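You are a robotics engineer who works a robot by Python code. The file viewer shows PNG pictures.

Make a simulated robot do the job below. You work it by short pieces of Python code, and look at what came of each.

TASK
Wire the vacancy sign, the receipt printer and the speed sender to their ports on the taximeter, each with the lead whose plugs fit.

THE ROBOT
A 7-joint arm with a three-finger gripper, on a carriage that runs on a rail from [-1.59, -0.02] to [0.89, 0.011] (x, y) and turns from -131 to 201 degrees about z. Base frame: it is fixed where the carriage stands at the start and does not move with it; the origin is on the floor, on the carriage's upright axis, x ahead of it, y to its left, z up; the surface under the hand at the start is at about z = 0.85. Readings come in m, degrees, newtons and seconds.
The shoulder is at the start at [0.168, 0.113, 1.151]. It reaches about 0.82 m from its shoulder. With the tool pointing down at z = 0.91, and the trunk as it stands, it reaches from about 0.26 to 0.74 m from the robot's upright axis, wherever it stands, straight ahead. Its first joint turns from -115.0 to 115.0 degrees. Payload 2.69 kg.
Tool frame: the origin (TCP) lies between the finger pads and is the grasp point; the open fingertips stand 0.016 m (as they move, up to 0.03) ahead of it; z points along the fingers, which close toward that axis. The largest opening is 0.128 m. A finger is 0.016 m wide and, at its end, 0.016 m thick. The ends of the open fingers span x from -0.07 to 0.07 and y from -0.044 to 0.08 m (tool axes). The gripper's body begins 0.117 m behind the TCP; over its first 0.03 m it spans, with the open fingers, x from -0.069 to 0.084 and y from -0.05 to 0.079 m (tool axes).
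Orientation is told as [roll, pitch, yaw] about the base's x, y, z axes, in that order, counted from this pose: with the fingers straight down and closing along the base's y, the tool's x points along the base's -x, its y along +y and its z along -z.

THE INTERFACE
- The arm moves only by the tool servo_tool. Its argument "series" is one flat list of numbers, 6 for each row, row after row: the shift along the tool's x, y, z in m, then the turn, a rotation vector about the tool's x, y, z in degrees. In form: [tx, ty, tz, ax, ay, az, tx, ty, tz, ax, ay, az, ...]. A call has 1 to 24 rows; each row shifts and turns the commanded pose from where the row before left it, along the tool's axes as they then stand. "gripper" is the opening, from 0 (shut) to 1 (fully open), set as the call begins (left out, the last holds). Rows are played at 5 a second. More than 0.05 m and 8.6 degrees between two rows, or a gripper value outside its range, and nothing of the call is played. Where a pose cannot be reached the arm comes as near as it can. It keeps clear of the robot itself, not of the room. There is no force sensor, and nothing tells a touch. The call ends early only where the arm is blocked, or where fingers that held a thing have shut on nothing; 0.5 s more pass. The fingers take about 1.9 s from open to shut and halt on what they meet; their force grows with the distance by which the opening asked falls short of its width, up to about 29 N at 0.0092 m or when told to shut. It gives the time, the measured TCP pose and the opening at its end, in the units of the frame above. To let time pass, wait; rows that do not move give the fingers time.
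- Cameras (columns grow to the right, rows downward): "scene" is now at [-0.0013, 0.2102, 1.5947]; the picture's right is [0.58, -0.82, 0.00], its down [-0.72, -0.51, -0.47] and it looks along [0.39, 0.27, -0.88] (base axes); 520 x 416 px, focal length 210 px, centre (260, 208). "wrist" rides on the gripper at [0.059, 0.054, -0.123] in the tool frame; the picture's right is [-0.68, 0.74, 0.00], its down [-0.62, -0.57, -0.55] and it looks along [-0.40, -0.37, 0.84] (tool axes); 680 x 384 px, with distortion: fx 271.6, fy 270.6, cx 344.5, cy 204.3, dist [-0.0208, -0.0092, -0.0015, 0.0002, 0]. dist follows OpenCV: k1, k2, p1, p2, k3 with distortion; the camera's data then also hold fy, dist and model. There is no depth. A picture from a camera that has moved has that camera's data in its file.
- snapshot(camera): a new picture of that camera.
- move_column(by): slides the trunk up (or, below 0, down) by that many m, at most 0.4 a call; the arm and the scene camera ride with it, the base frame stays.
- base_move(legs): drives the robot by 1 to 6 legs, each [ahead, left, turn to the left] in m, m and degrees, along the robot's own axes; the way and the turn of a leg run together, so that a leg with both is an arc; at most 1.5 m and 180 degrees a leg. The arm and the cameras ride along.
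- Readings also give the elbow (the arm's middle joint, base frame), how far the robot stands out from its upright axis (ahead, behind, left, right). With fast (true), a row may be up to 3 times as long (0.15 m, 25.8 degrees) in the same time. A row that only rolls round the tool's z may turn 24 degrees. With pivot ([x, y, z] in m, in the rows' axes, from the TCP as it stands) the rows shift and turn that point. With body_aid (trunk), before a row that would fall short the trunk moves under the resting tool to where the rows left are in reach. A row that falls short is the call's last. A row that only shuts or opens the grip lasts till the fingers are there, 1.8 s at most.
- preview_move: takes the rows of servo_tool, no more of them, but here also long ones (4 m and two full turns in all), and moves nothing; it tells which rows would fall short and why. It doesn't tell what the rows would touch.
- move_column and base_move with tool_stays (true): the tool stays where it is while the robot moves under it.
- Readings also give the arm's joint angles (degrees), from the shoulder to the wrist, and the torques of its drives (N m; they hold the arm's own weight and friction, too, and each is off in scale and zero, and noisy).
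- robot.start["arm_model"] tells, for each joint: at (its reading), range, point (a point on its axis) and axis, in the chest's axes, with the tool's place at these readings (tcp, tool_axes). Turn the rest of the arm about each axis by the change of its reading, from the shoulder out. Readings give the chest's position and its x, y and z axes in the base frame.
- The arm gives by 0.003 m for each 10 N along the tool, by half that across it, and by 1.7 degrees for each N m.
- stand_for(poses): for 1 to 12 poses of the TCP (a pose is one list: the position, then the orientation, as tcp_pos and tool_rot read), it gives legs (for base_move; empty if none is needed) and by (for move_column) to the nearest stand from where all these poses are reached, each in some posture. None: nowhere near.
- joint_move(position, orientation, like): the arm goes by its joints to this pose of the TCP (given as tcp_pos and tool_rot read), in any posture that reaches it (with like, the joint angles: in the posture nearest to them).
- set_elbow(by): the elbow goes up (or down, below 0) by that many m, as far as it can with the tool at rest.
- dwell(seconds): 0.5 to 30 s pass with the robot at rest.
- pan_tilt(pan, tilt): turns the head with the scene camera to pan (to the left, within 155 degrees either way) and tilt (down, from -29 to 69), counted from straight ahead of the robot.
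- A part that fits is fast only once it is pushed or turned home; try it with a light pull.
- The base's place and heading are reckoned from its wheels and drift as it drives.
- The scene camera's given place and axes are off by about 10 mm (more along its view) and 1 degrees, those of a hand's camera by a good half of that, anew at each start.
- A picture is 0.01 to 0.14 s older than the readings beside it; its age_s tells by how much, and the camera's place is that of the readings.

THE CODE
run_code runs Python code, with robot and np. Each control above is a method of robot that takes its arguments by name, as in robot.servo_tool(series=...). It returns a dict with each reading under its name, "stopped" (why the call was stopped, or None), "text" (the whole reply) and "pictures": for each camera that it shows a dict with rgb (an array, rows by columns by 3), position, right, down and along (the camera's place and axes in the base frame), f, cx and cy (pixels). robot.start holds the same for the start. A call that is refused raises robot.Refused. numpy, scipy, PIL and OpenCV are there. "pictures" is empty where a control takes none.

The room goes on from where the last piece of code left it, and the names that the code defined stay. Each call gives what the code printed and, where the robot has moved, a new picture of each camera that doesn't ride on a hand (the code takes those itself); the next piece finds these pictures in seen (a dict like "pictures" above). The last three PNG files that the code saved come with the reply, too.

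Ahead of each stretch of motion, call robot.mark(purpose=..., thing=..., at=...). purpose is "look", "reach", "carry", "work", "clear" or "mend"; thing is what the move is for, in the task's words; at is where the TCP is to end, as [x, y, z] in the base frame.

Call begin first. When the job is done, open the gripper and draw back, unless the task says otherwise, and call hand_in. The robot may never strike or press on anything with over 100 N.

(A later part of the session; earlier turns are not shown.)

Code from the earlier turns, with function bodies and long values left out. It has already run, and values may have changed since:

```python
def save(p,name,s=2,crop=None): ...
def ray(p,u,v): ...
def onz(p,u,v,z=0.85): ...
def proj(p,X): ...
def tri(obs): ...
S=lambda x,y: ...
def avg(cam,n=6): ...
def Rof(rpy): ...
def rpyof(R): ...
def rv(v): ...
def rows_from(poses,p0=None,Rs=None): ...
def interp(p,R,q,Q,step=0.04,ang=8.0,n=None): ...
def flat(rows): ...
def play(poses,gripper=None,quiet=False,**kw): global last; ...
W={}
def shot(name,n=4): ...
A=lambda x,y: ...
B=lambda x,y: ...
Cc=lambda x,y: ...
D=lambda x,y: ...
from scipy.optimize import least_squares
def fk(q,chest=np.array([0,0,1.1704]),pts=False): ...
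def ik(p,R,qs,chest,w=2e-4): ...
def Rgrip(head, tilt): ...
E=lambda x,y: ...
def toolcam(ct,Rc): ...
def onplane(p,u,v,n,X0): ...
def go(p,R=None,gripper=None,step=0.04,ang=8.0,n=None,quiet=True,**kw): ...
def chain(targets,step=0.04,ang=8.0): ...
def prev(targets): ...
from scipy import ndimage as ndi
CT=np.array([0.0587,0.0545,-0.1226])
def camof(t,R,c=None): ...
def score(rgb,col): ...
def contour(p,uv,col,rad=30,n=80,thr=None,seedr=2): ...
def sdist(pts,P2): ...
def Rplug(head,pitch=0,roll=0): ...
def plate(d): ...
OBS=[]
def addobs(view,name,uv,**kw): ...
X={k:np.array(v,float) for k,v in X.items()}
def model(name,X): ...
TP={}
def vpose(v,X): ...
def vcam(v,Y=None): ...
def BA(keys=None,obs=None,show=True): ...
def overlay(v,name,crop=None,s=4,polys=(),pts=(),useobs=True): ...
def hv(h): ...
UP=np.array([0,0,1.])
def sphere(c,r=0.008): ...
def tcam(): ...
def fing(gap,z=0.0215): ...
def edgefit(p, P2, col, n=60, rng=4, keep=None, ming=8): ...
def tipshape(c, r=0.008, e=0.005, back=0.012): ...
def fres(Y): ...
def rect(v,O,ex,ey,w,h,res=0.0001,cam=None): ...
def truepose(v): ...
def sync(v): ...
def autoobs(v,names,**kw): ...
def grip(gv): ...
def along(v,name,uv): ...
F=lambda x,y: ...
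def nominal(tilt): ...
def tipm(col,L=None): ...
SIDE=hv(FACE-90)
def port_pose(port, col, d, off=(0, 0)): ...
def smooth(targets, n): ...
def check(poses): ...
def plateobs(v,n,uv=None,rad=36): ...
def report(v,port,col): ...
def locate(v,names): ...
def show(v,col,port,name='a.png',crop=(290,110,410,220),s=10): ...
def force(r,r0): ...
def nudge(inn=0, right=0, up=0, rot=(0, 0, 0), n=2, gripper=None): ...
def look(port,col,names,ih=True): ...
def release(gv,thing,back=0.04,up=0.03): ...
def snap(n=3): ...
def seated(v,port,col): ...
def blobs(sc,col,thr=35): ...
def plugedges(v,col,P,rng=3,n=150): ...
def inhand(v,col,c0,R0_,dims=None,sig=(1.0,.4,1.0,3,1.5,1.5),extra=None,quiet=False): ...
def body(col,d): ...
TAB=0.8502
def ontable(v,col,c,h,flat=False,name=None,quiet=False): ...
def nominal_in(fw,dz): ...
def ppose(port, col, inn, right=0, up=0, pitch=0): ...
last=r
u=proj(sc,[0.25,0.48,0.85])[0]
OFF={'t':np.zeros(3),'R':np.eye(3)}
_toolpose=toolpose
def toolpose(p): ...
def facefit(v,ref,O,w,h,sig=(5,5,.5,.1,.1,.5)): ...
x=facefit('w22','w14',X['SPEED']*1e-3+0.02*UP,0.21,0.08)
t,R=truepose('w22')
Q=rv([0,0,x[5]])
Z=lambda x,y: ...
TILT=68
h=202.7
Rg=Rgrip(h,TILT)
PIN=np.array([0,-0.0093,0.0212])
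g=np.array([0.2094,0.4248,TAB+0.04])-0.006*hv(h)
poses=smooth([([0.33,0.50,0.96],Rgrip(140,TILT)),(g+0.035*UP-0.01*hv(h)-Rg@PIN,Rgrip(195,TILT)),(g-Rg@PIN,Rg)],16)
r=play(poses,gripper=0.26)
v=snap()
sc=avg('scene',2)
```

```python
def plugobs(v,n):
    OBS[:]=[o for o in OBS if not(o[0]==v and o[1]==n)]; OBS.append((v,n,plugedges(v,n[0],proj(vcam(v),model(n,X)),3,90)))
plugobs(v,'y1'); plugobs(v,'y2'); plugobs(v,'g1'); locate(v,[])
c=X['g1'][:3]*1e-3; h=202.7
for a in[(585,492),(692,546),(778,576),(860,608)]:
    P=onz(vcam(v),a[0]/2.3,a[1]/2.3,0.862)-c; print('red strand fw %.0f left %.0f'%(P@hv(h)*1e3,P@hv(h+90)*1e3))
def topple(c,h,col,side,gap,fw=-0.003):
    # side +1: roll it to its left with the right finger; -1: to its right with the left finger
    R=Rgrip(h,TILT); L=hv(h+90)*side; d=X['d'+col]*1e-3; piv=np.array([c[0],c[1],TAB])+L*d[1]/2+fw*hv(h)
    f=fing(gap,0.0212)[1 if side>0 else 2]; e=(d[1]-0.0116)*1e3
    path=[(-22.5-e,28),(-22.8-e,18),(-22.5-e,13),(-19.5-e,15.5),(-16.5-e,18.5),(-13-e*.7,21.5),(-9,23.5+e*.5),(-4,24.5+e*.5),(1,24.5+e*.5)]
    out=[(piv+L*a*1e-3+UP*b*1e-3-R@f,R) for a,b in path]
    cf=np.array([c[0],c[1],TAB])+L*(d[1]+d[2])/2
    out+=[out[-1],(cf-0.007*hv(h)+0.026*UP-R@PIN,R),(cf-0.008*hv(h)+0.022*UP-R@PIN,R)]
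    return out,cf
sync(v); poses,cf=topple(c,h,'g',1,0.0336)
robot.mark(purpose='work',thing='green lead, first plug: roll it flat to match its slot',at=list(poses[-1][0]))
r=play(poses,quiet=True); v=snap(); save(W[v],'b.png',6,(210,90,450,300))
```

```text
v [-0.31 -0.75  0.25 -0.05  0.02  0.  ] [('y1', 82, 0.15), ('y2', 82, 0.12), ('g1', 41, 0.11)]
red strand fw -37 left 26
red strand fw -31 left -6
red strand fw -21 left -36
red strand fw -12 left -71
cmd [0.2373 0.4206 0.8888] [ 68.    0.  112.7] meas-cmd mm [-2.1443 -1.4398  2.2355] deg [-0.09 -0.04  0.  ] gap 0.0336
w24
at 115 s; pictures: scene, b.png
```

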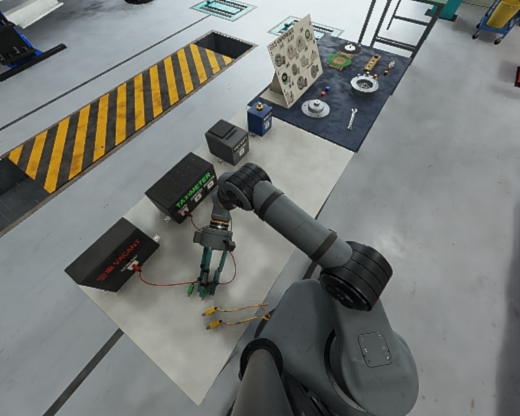

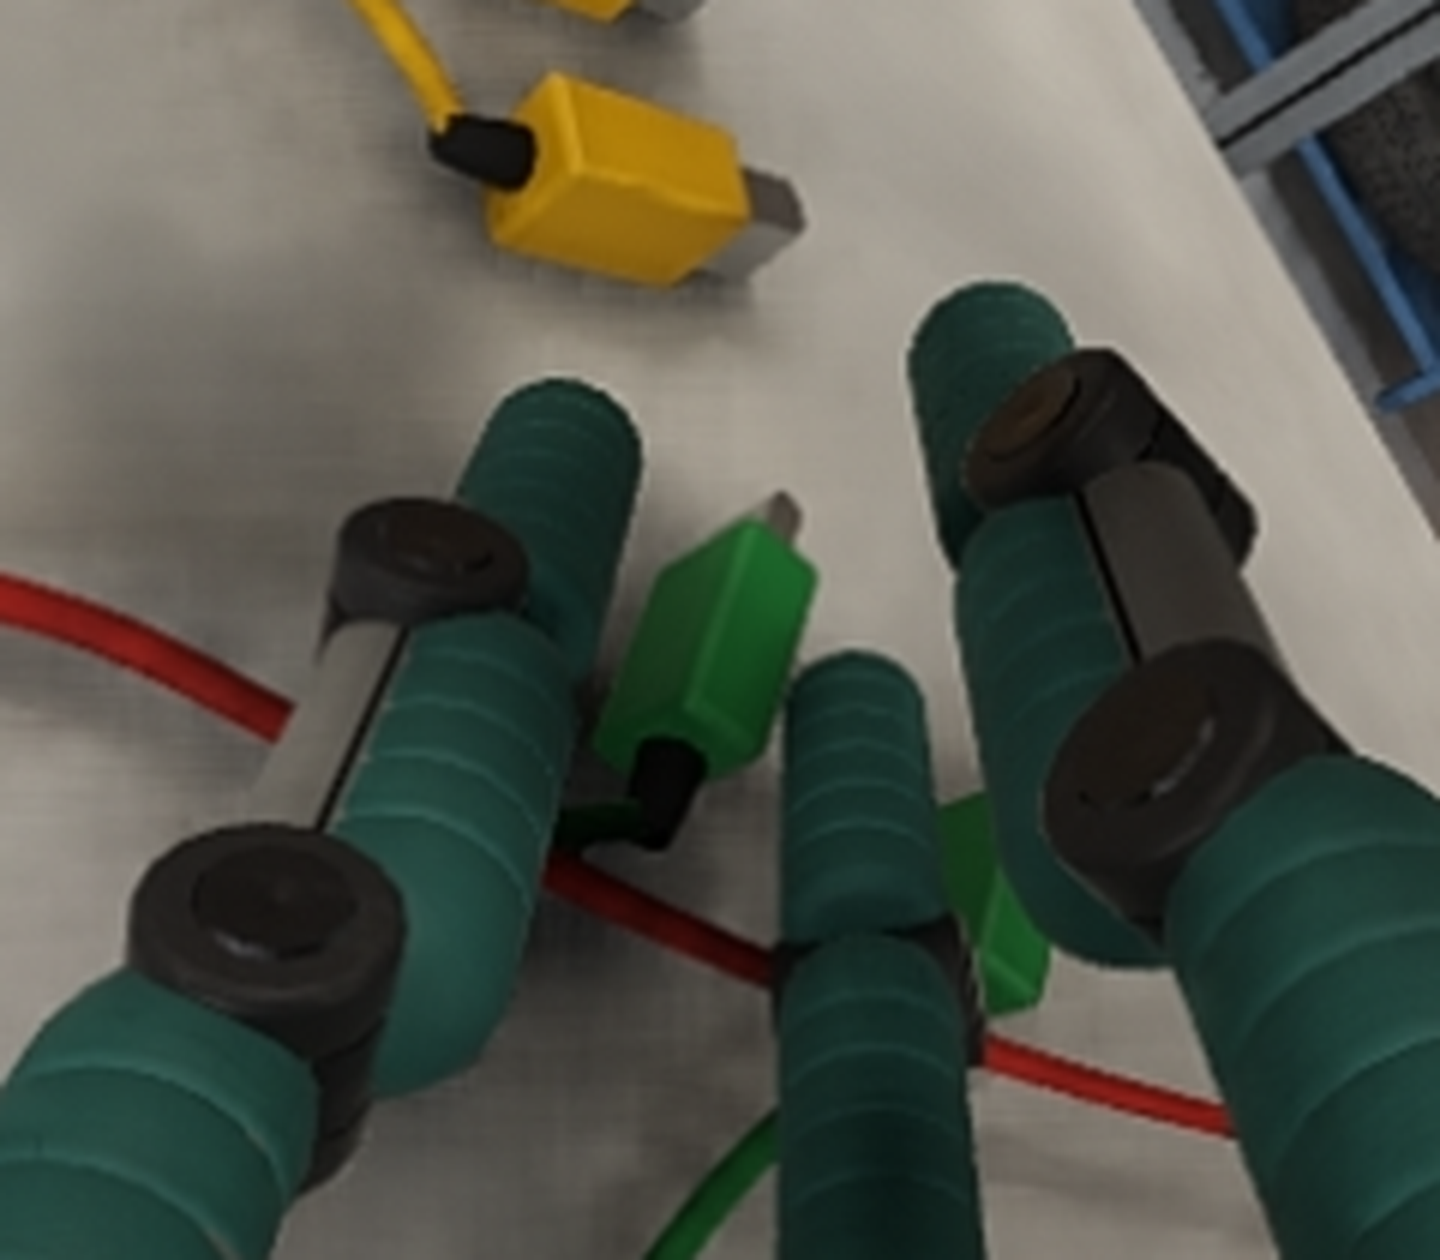

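```python
plugobs(v,'y1'); plugobs(v,'y2'); locate(v,[])
c0=onz(vcam(v),210+705/6,90+650/6,TAB+0.0088)
c,h2=ontable(v,'g',c0,202.7); d=c-X['g1'][:3]*1e-3; print('fw',d@hv(202.7)*1e3,'left',d@hv(292.7)*1e3)
t,R=truepose(v); c_,R_,pts,poly=inhand(v,'g',R.T@(c-t),R.T@Rplug(h2),sig=(3,3,1,20,10,5))
for f in fing(0.0336,0.0212): d=t+R@f-c; print('finger fw %.1f left %.1f z %.1f'%(d@hv(h2)*1e3,d@hv(h2+90)*1e3,(d[2]+c[2]-TAB)*1e3))
save(W[v],'b.png',2.3)
```

```text
v [-0.43 -0.6   0.29 -0.02  0.01  0.01] [('y1', 81, 0.18), ('y2', 81, 0.22)]
fit d [-0.77 -0.7   0.06 -0.13 -0.55  4.02] +- [0.31 0.17 0.28 0.71 0.84 0.67] 110 res 0.12
fit d [-0.05  0.03  0.05 -0.17 -0.53 -0.03] +- [0.3  0.18 0.28 0.71 0.84 0.67] 110 res 0.11
plug at [211.8 418.  859.1] heading 206.7
fw 0.43791949809188907 left 7.140830187112983
fit d [-0.09  0.07  0.04 -0.87 -2.3   0.35] +- [0.65 0.41 0.72 1.03 1.59 0.78] 110 res 0.11
finger fw 7.4 left 6.8 z 55.9
finger fw -8.0 left -13.6 z 21.4
finger fw -5.0 left 29.3 z 21.5
at 115 s; pictures: a.png, b.png
```

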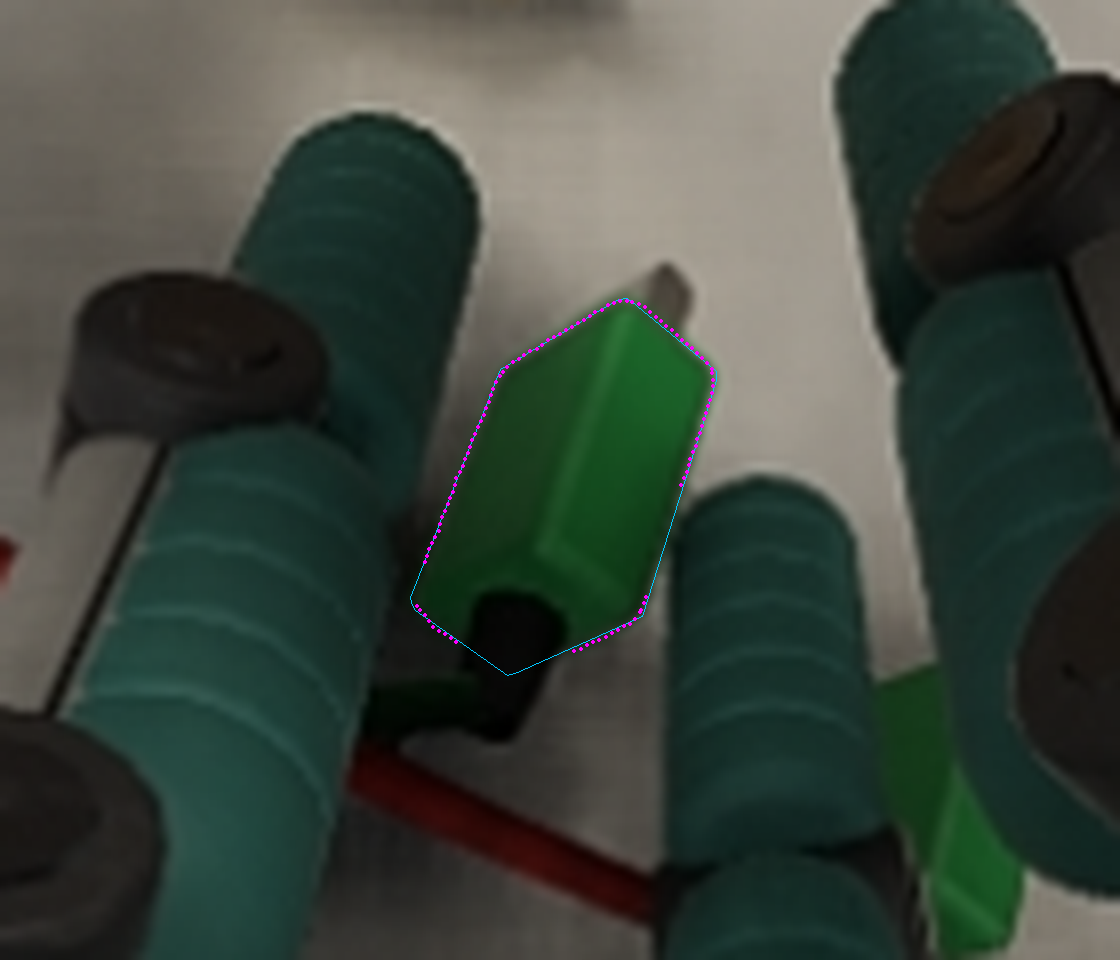

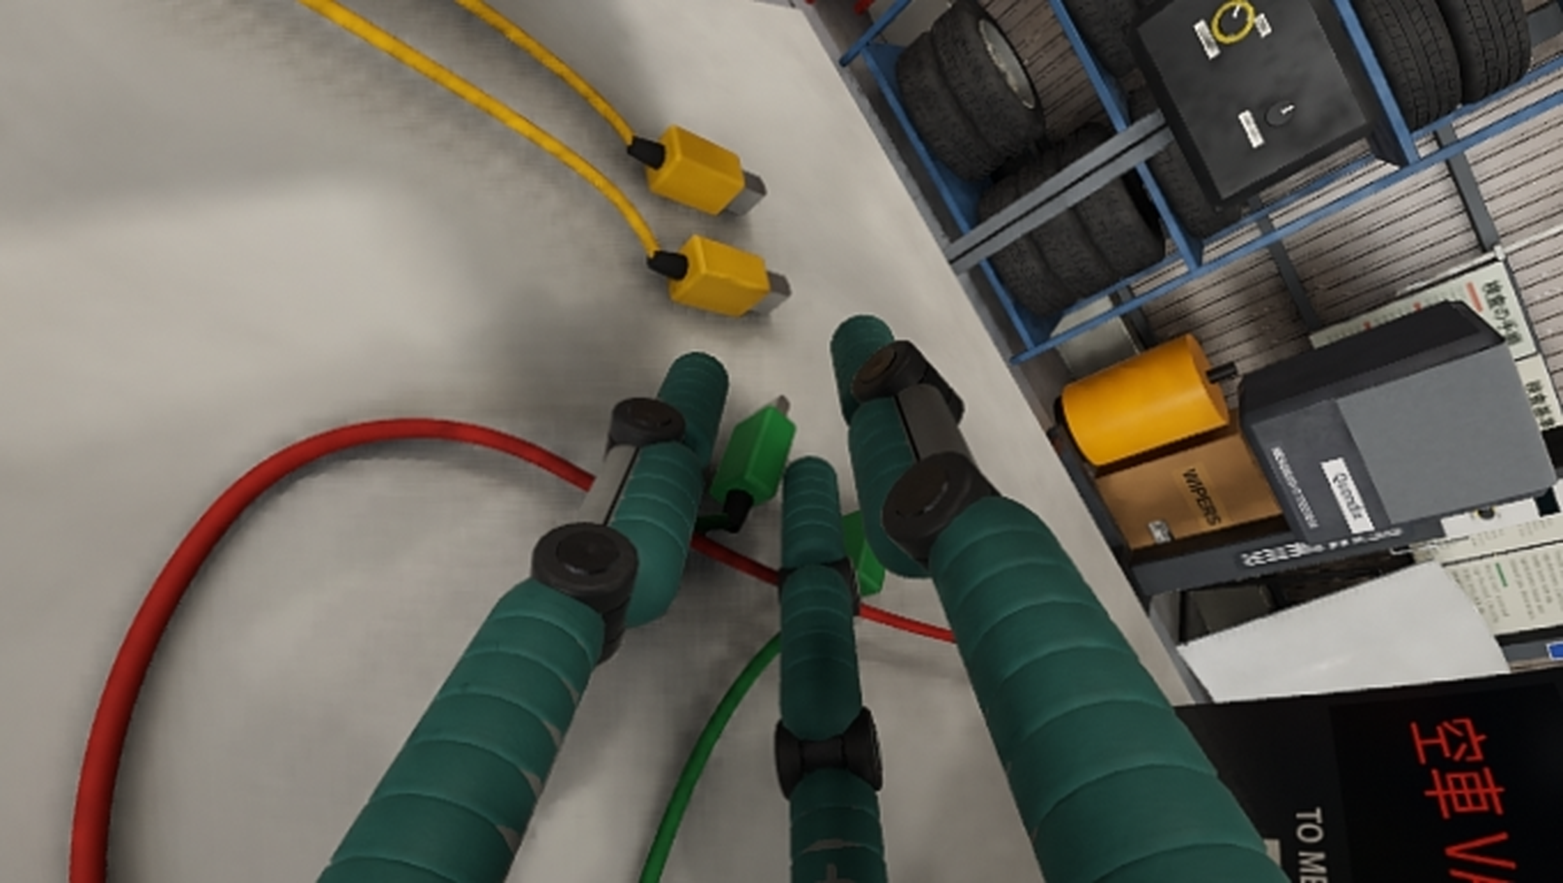

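```python
h=205.0
def fpose(c,h,col,side,gap,lat,z,fw=-4,hp=None):
    # pose with the working fingertip lat mm past the pivot edge and z mm over the table
    hp=h if hp is None else hp
    R=Rgrip(h,TILT); L=hv(hp+90)*side; piv=np.array([c[0],c[1],TAB])+L*X['d'+col][1]/2e3+fw*1e-3*hv(hp)
    return piv+L*lat*1e-3+UP*z*1e-3-R@fing(gap,0.0212)[1 if side>0 else 2],R
def fwhere(v,c,h,gap):
    t,R=truepose(v)
    for f in fing(gap,0.0212)[1:]: d=t+R@f-c; print('finger fw %.1f left %.1f z %.1f'%(d@hv(h)*1e3,d@hv(h+90)*1e3,(d[2]+c[2]-TAB)*1e3))
sync(v); rfree=last; cg=c.copy()
robot.mark(purpose='mend',thing='green lead, first plug: roll it flat under a fingertip',at=list(fpose(cg,h,'g',1,0.0336,17,24,hp=h2)[0]))
r=play([fpose(cg,h,'g',1,0.0336,a,b,hp=h2) for a,b in[(-20,30),(-12,34),(-3,32),(-2.5,28),(-2.5,25.5),(-2.5,24.3)]],quiet=True)
v=snap(); force(r,rfree); plugobs(v,'y1'); plugobs(v,'y2'); locate(v,[]); fwhere(v,cg,h2,0.0336)
overlay(v,'b.png',(240,100,450,290),6,polys=[proj(vcam(v),cg+body('g',X['dg'])@Rplug(h2).T)],useobs=False)
```

```text
cmd [0.2395 0.4038 0.8939] [ 68.   0. 115.] meas-cmd mm [1.7052 0.1421 2.2613] deg [ 0.46  0.43 -0.2 ] gap 0.0336
w25
force by hand: right -0.9 up -2.1 in -1.2 [-0.17 -0.52  0.92  0.64 -0.34 -0.44  0.1 ]
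v [-0.12 -0.77 -0.14 -0.01 -0.02  0.04] [('y1', 81, 0.18), ('y2', 80, 0.21)]
finger fw -5.9 left 3.8 z 25.9
finger fw -4.5 left 46.7 z 25.6
at 116 s; pictures: scene, b.png
```

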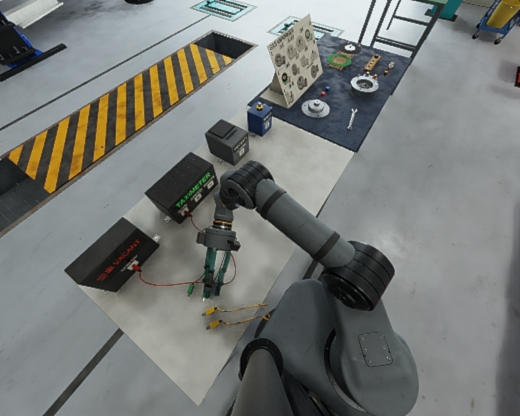

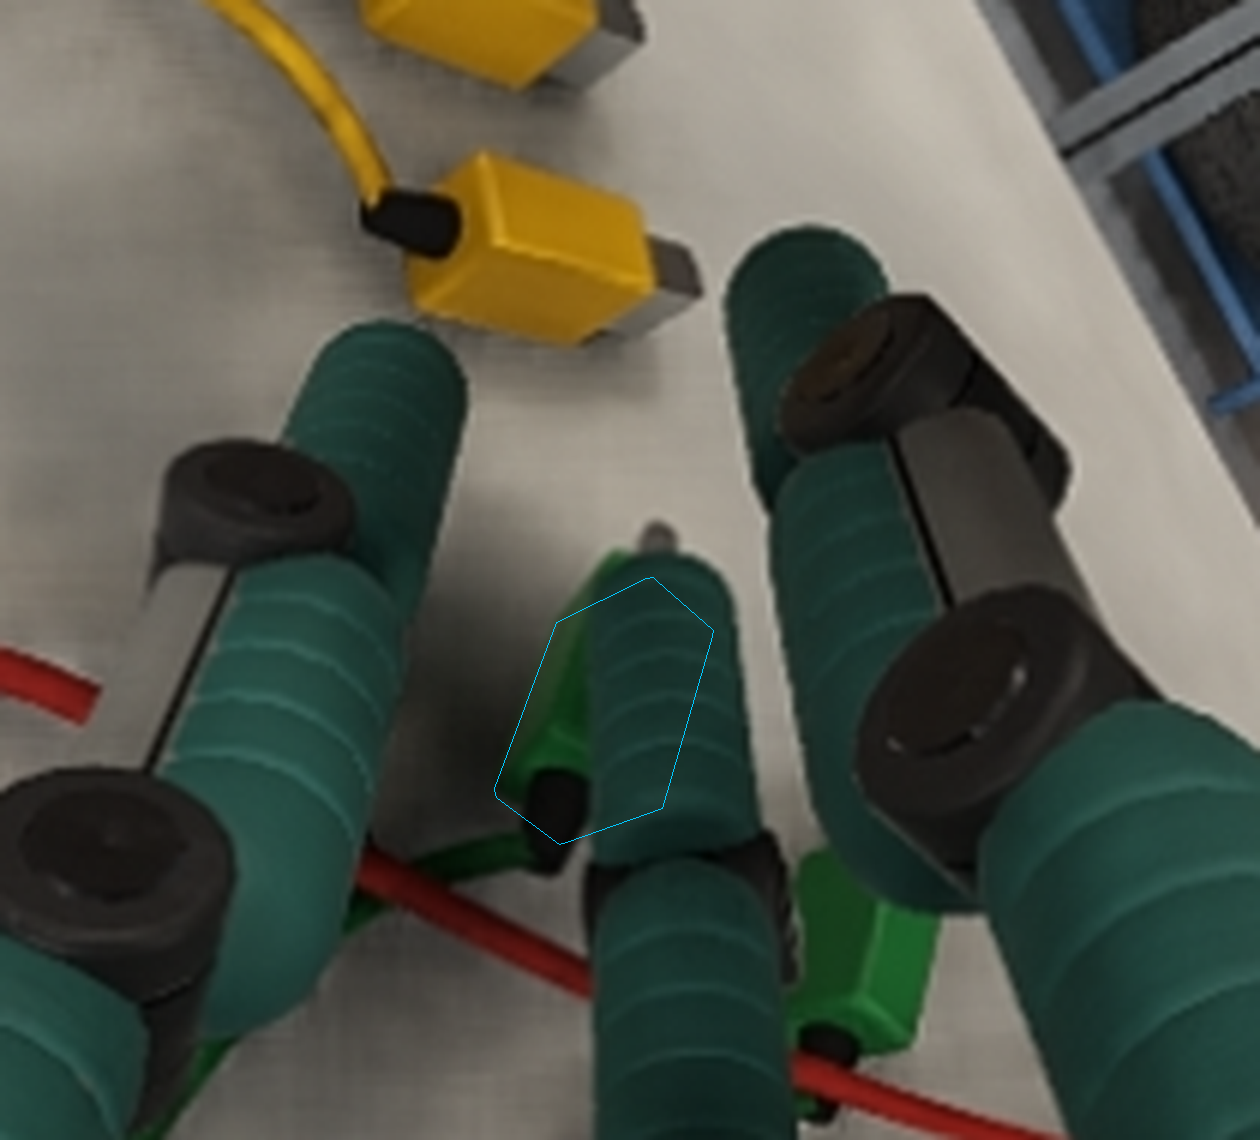

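```python
cf=np.array([cg[0],cg[1],TAB])+hv(h2+90)*0.012; Rg=Rgrip(h,TILT)
poses=[fpose(cg,h,'g',1,0.0336,a,b,hp=h2) for a,b in[(1,23.8),(5,23.3),(9,22.6),(13,21.8),(16,21.5),(16,25)]]+[(cf-0.007*hv(h)+0.027*UP-Rg@PIN,Rg),(cf-0.008*hv(h)+0.024*UP-Rg@PIN,Rg)]
r=play(poses,quiet=True); v=snap(); save(W[v],'b.png',6,(210,90,450,300))
```

```text
cmd [0.2391 0.4175 0.8908] [ 68.   0. 115.] meas-cmd mm [0.3365 1.4924 0.2355] deg [0.28 0.35 0.  ] gap 0.0333
w26
at 118 s; pictures: scene, b.png
```

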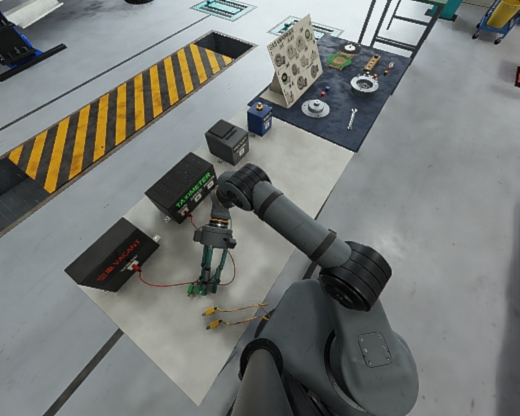

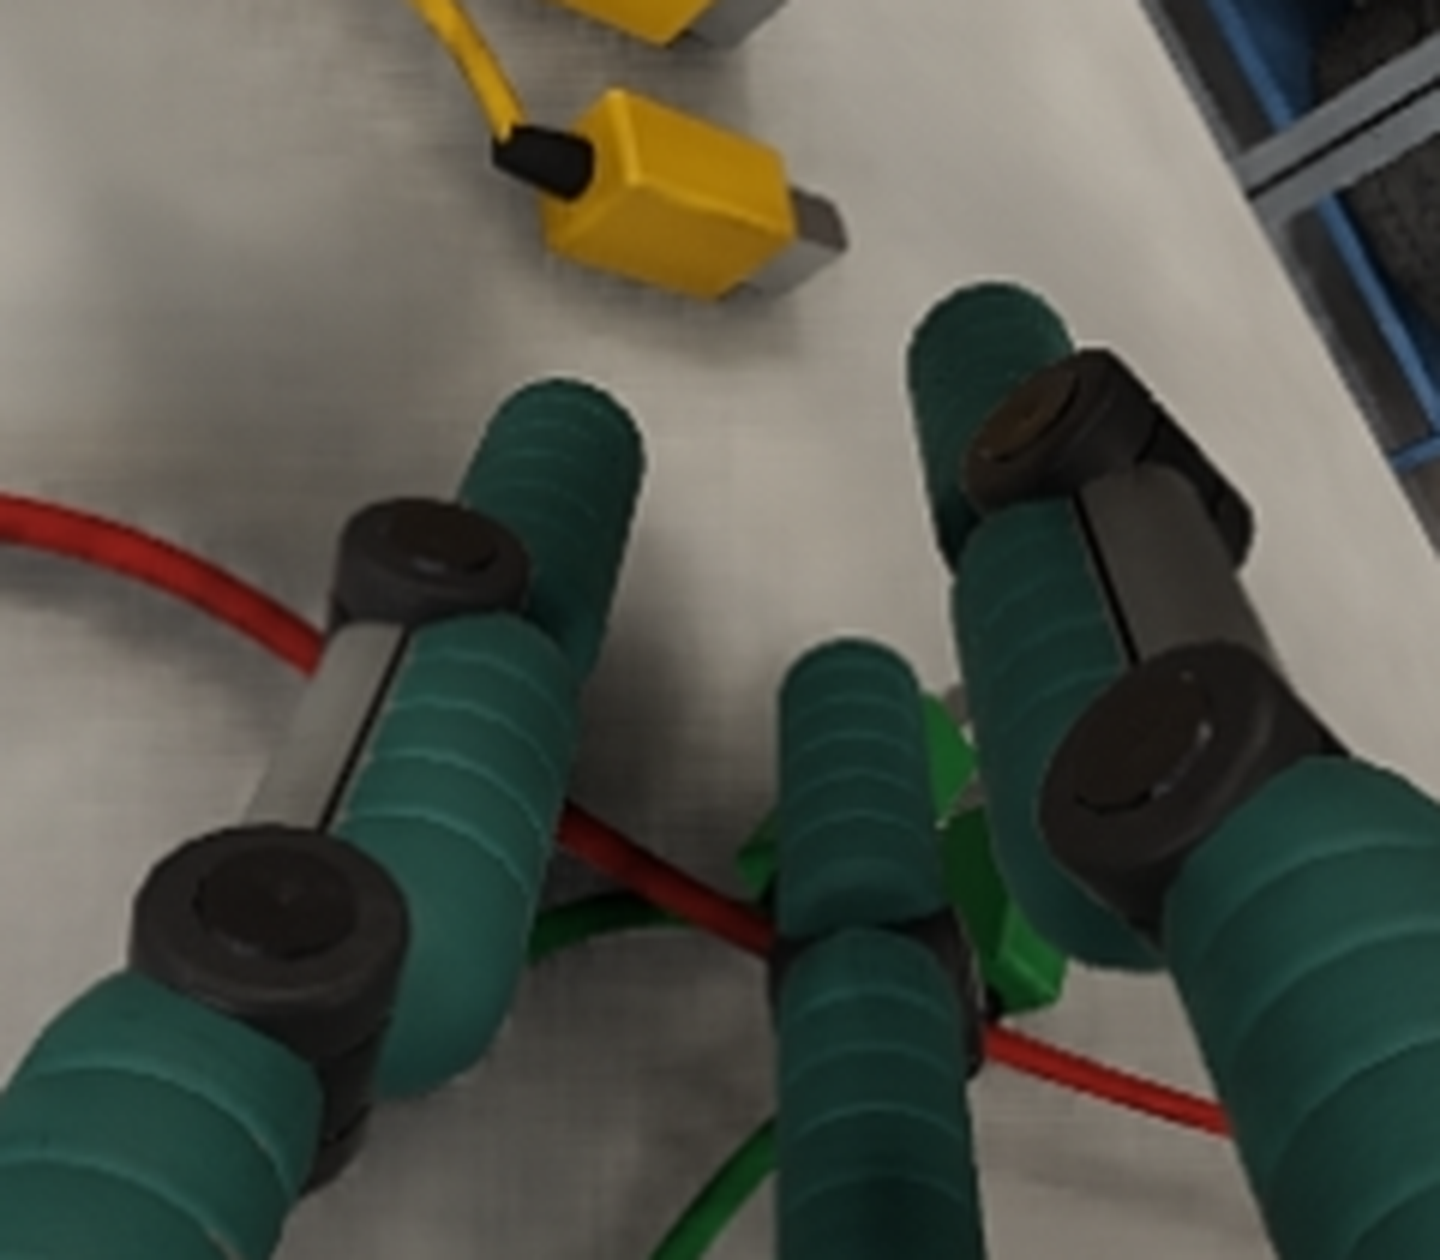

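```python
plugobs(v,'y1'); plugobs(v,'y2'); locate(v,[])
c0=onz(vcam(v),210+855/6,90+800/6,TAB+0.0058)
c,h2=ontable(v,'g',c0,188,flat=True); fwhere(v,c,h2,0.0333)
sc=avg('scene',3); save(sc,'c.png',14,(160,245,250,325))
overlay(v,'b.png',(300,170,420,290),10,polys=[proj(vcam(v),model('g2',X))],useobs=False)
```

```text
v [-0.14 -0.88  0.56 -0.05  0.03  0.04] [('y1', 81, 0.23), ('y2', 80, 0.15)]
fit d [ 4.19  0.41  0.02  0.02 -0.03 -0.67] +- [0.57 0.79 0.3  1.   1.   6.  ] 14 res 0.09
fit d [ 0.06  0.03  0.    0.02  0.   -0.26] +- [0.56 0.61 0.3  1.   1.   4.33] 14 res 0.06
plug at [200.1 438.7 856. ] heading 187.1
finger fw -16.0 left 9.5 z 21.2
finger fw -29.1 left 50.1 z 21.1
at 118 s; pictures: a.png, c.png, b.png
```

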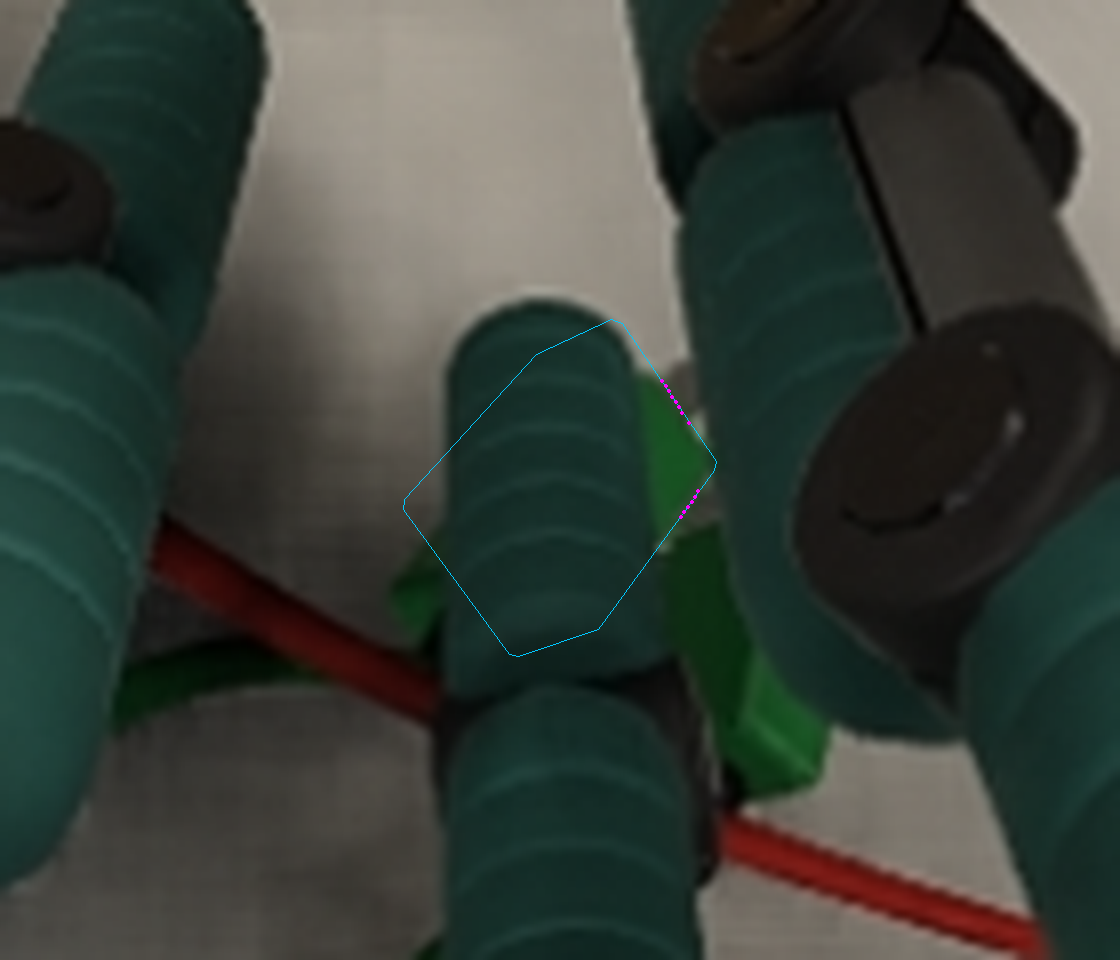

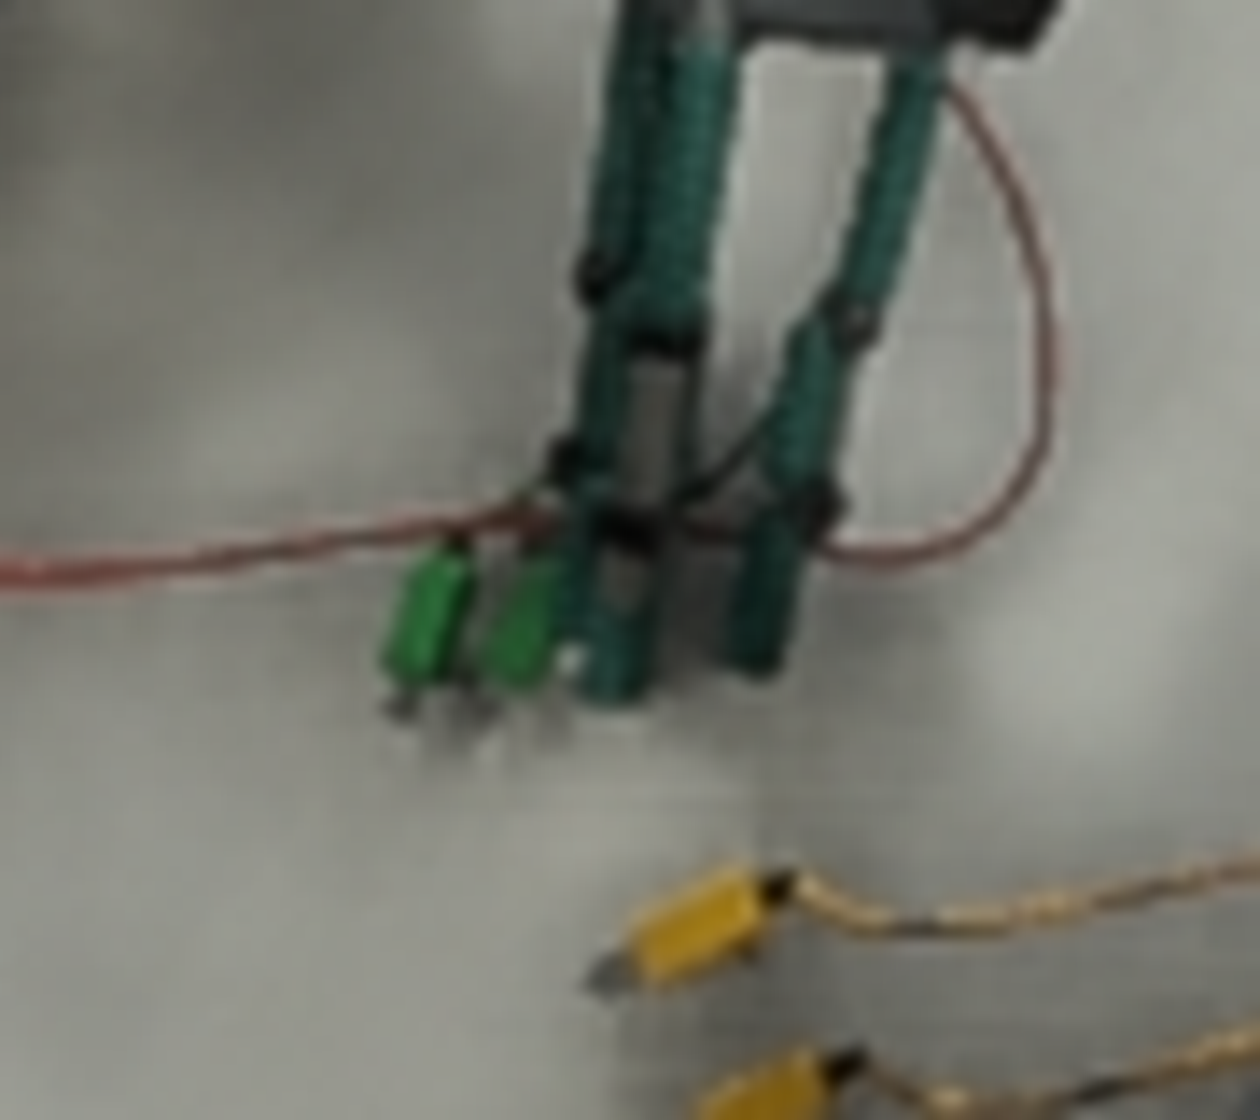

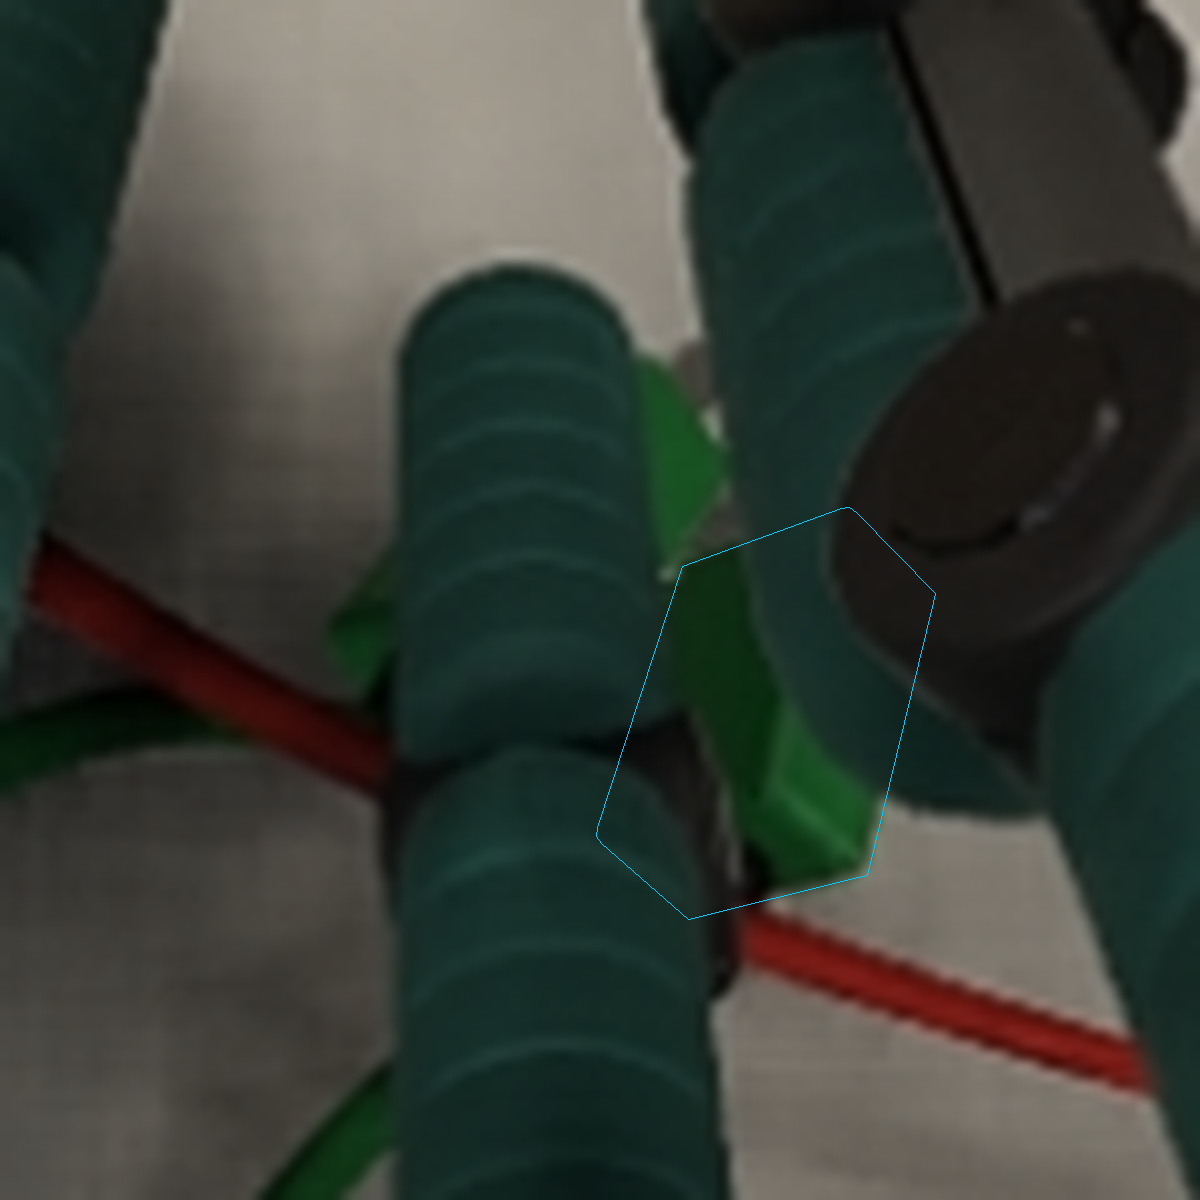

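```python
def cornerfit(v,col,cs,uvs,c,h):
    d=X['d'+col]*1e-3; hb=np.array([d[0],d[2],d[1]])/2-0.0003
    def f(x): return (proj(vcam(v),np.array([x[0],x[1],TAB*1e3+d[1]*500])*1e-3+(np.array(cs)*hb)@Rplug(x[2]).T)-np.array(uvs)).ravel()
    s=least_squares(f,[c[0]*1e3,c[1]*1e3,h]); print(s.x,s.fun.round(1)); return np.array([s.x[0]*1e-3,s.x[1]*1e-3,TAB+d[1]/2]),s.x[2]
G=lambda x,y:(300+x/10,170+y/10)
c,h2=cornerfit(v,'g',[(1,1,1),(1,-1,1),(-1,1,-1)],[G(648,350),G(735,465),G(325,628)],c,190)
d=X['g2'][:3]*1e-3-c; print('g2 fw',d@hv(202)*1e3,'left',d@hv(292)*1e3); fwhere(v,c,h2,0.0333)
FL={k:[X['d'+k][0],X['d'+k][2],X['d'+k][1]] for k in 'gy'}
overlay(v,'b.png',(300,170,420,290),8,polys=[proj(vcam(v),c+body('g',FL['g'])@Rplug(h2).T)],useobs=False)
```

```text
[202.3702 442.5081 194.852 ] [-4.4 -1.7  0.7  3.3  3.3 -1.3]
g2 fw 0.5763458761422764 left -21.05253348514756
finger fw -11.4 left 14.7 z 21.2
finger fw -18.9 left 56.7 z 21.1
at 118 s; pictures: b.png
```

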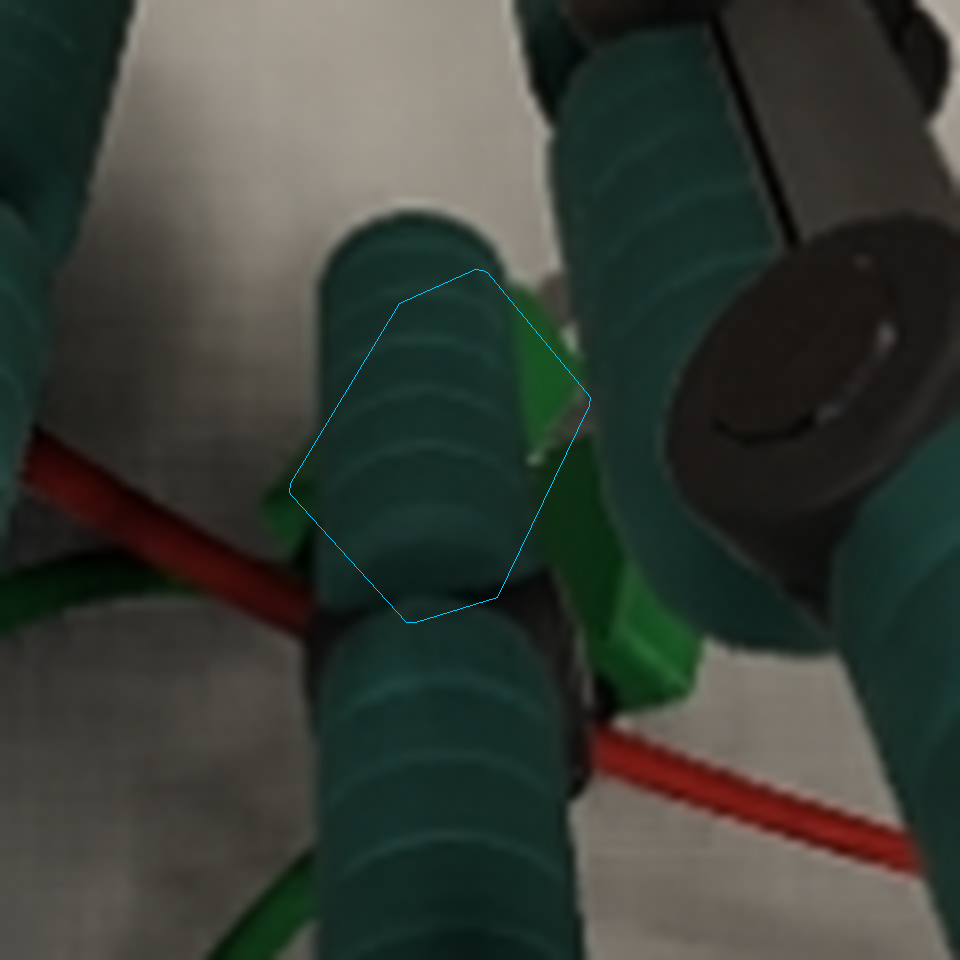

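```python
d=X['dg']*1e-3; hb=d/2-0.0003; cs=np.array([(1,1,1),(1,-1,1),(-1,1,-1)]); uvs=np.array([G(648,350),G(735,465),G(325,628)])
for roll in(-30,-15,0,15):
    hz=(abs(np.sin(np.radians(roll)))*d[1]+np.cos(np.radians(roll))*d[2])/2
    def f(x): return (proj(vcam(v),np.array([x[0]*1e-3,x[1]*1e-3,TAB+hz])+(cs*hb)@Rplug(x[2],0,roll).T)-uvs).ravel()
    s=least_squares(f,[205,435,190]); print(roll,s.x,s.fun.round(1))
    if roll==0: c=np.array([s.x[0]*1e-3,s.x[1]*1e-3,TAB+hz]); h2=s.x[2]
fwhere(v,c,h2,0.0333); print((c-cg)@hv(296)*1e3,(c-cg)@hv(206)*1e3)
overlay(v,'b.png',(300,170,420,290),8,polys=[proj(vcam(v),c+body('g',X['dg'])@Rplug(h2).T)],useobs=False)
force(last,rfree)
```

```text
-30 [208.8426 439.5238 169.1092] [-0.5  0.6  1.8 -1.  -1.1  0.3]
-15 [208.6041 439.8445 179.5317] [-0.1 -0.3  1.5 -0.3 -1.1  0.5]
0 [207.4834 440.0899 189.36  ] [ 0.5 -0.5  0.4 -0.1 -0.7  0.5]
15 [209.1031 439.4751 197.2877] [ 1.6 -0.3 -1.  -0.2 -0.5  0.4]
finger fw -8.1 left 10.3 z 21.2
finger fw -19.6 left 51.4 z 21.1
-21.71963746147478 -5.8283746448119755
force by hand: right 0.0 up -1.1 in 0.2 [ 0.8  -0.38 -0.11  0.33 -0.02 -0.31 -0.04]
at 118 s; pictures: b.png
```

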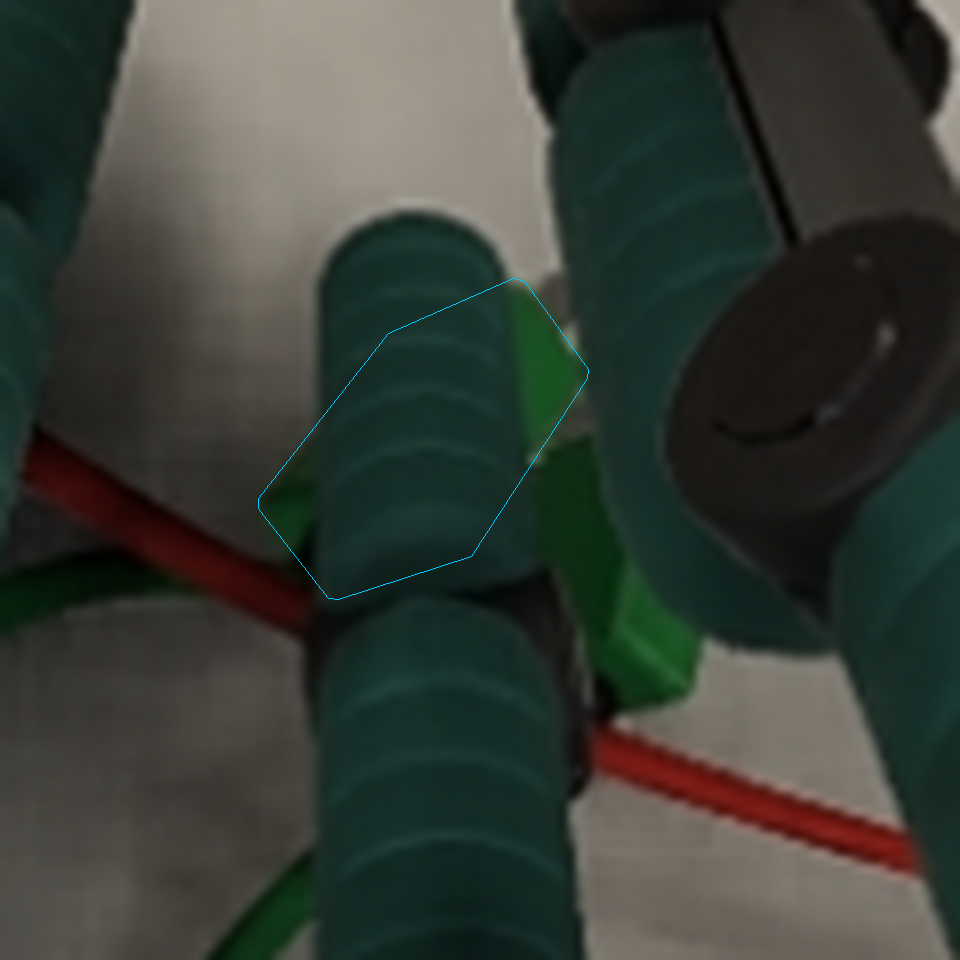

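```python
sync(v); cg=c.copy(); Rg=Rgrip(205,TILT); f=fing(0.0333,0.0212)[1]
def fp(fw,left,z): return np.array([cg[0],cg[1],TAB])+(fw*hv(195)+left*hv(285)+z*UP)*1e-3-Rg@f,Rg
path=[(-7,12,29),(-4,5,32),(-2,0,30),(-2,-0.5,26),(-2,-0.5,24),(3,2,23.8),(10,6,23.8),(17,10.5,23.8),(23,14,23.8),(23,14,27),(22,14,36),(18,8,48)]
robot.mark(purpose='mend',thing='green lead, first plug: draw it clear of the red cable',at=list(fp(*path[-4])[0]))
r=play([fp(*a) for a in path],quiet=True); v=snap(); save(W[v],'b.png',6,(210,90,450,300))
sc=avg('scene',3); save(sc,'c.png',14,(160,245,250,325))
```

```text
cmd [0.2148 0.4147 0.9176] [ 68.   0. 115.] meas-cmd mm [ 0.5807 -0.3122 -0.4692] deg [ 0.16 -0.59 -0.2 ] gap 0.0338
w27
at 122 s; pictures: scene, b.png, c.png
```

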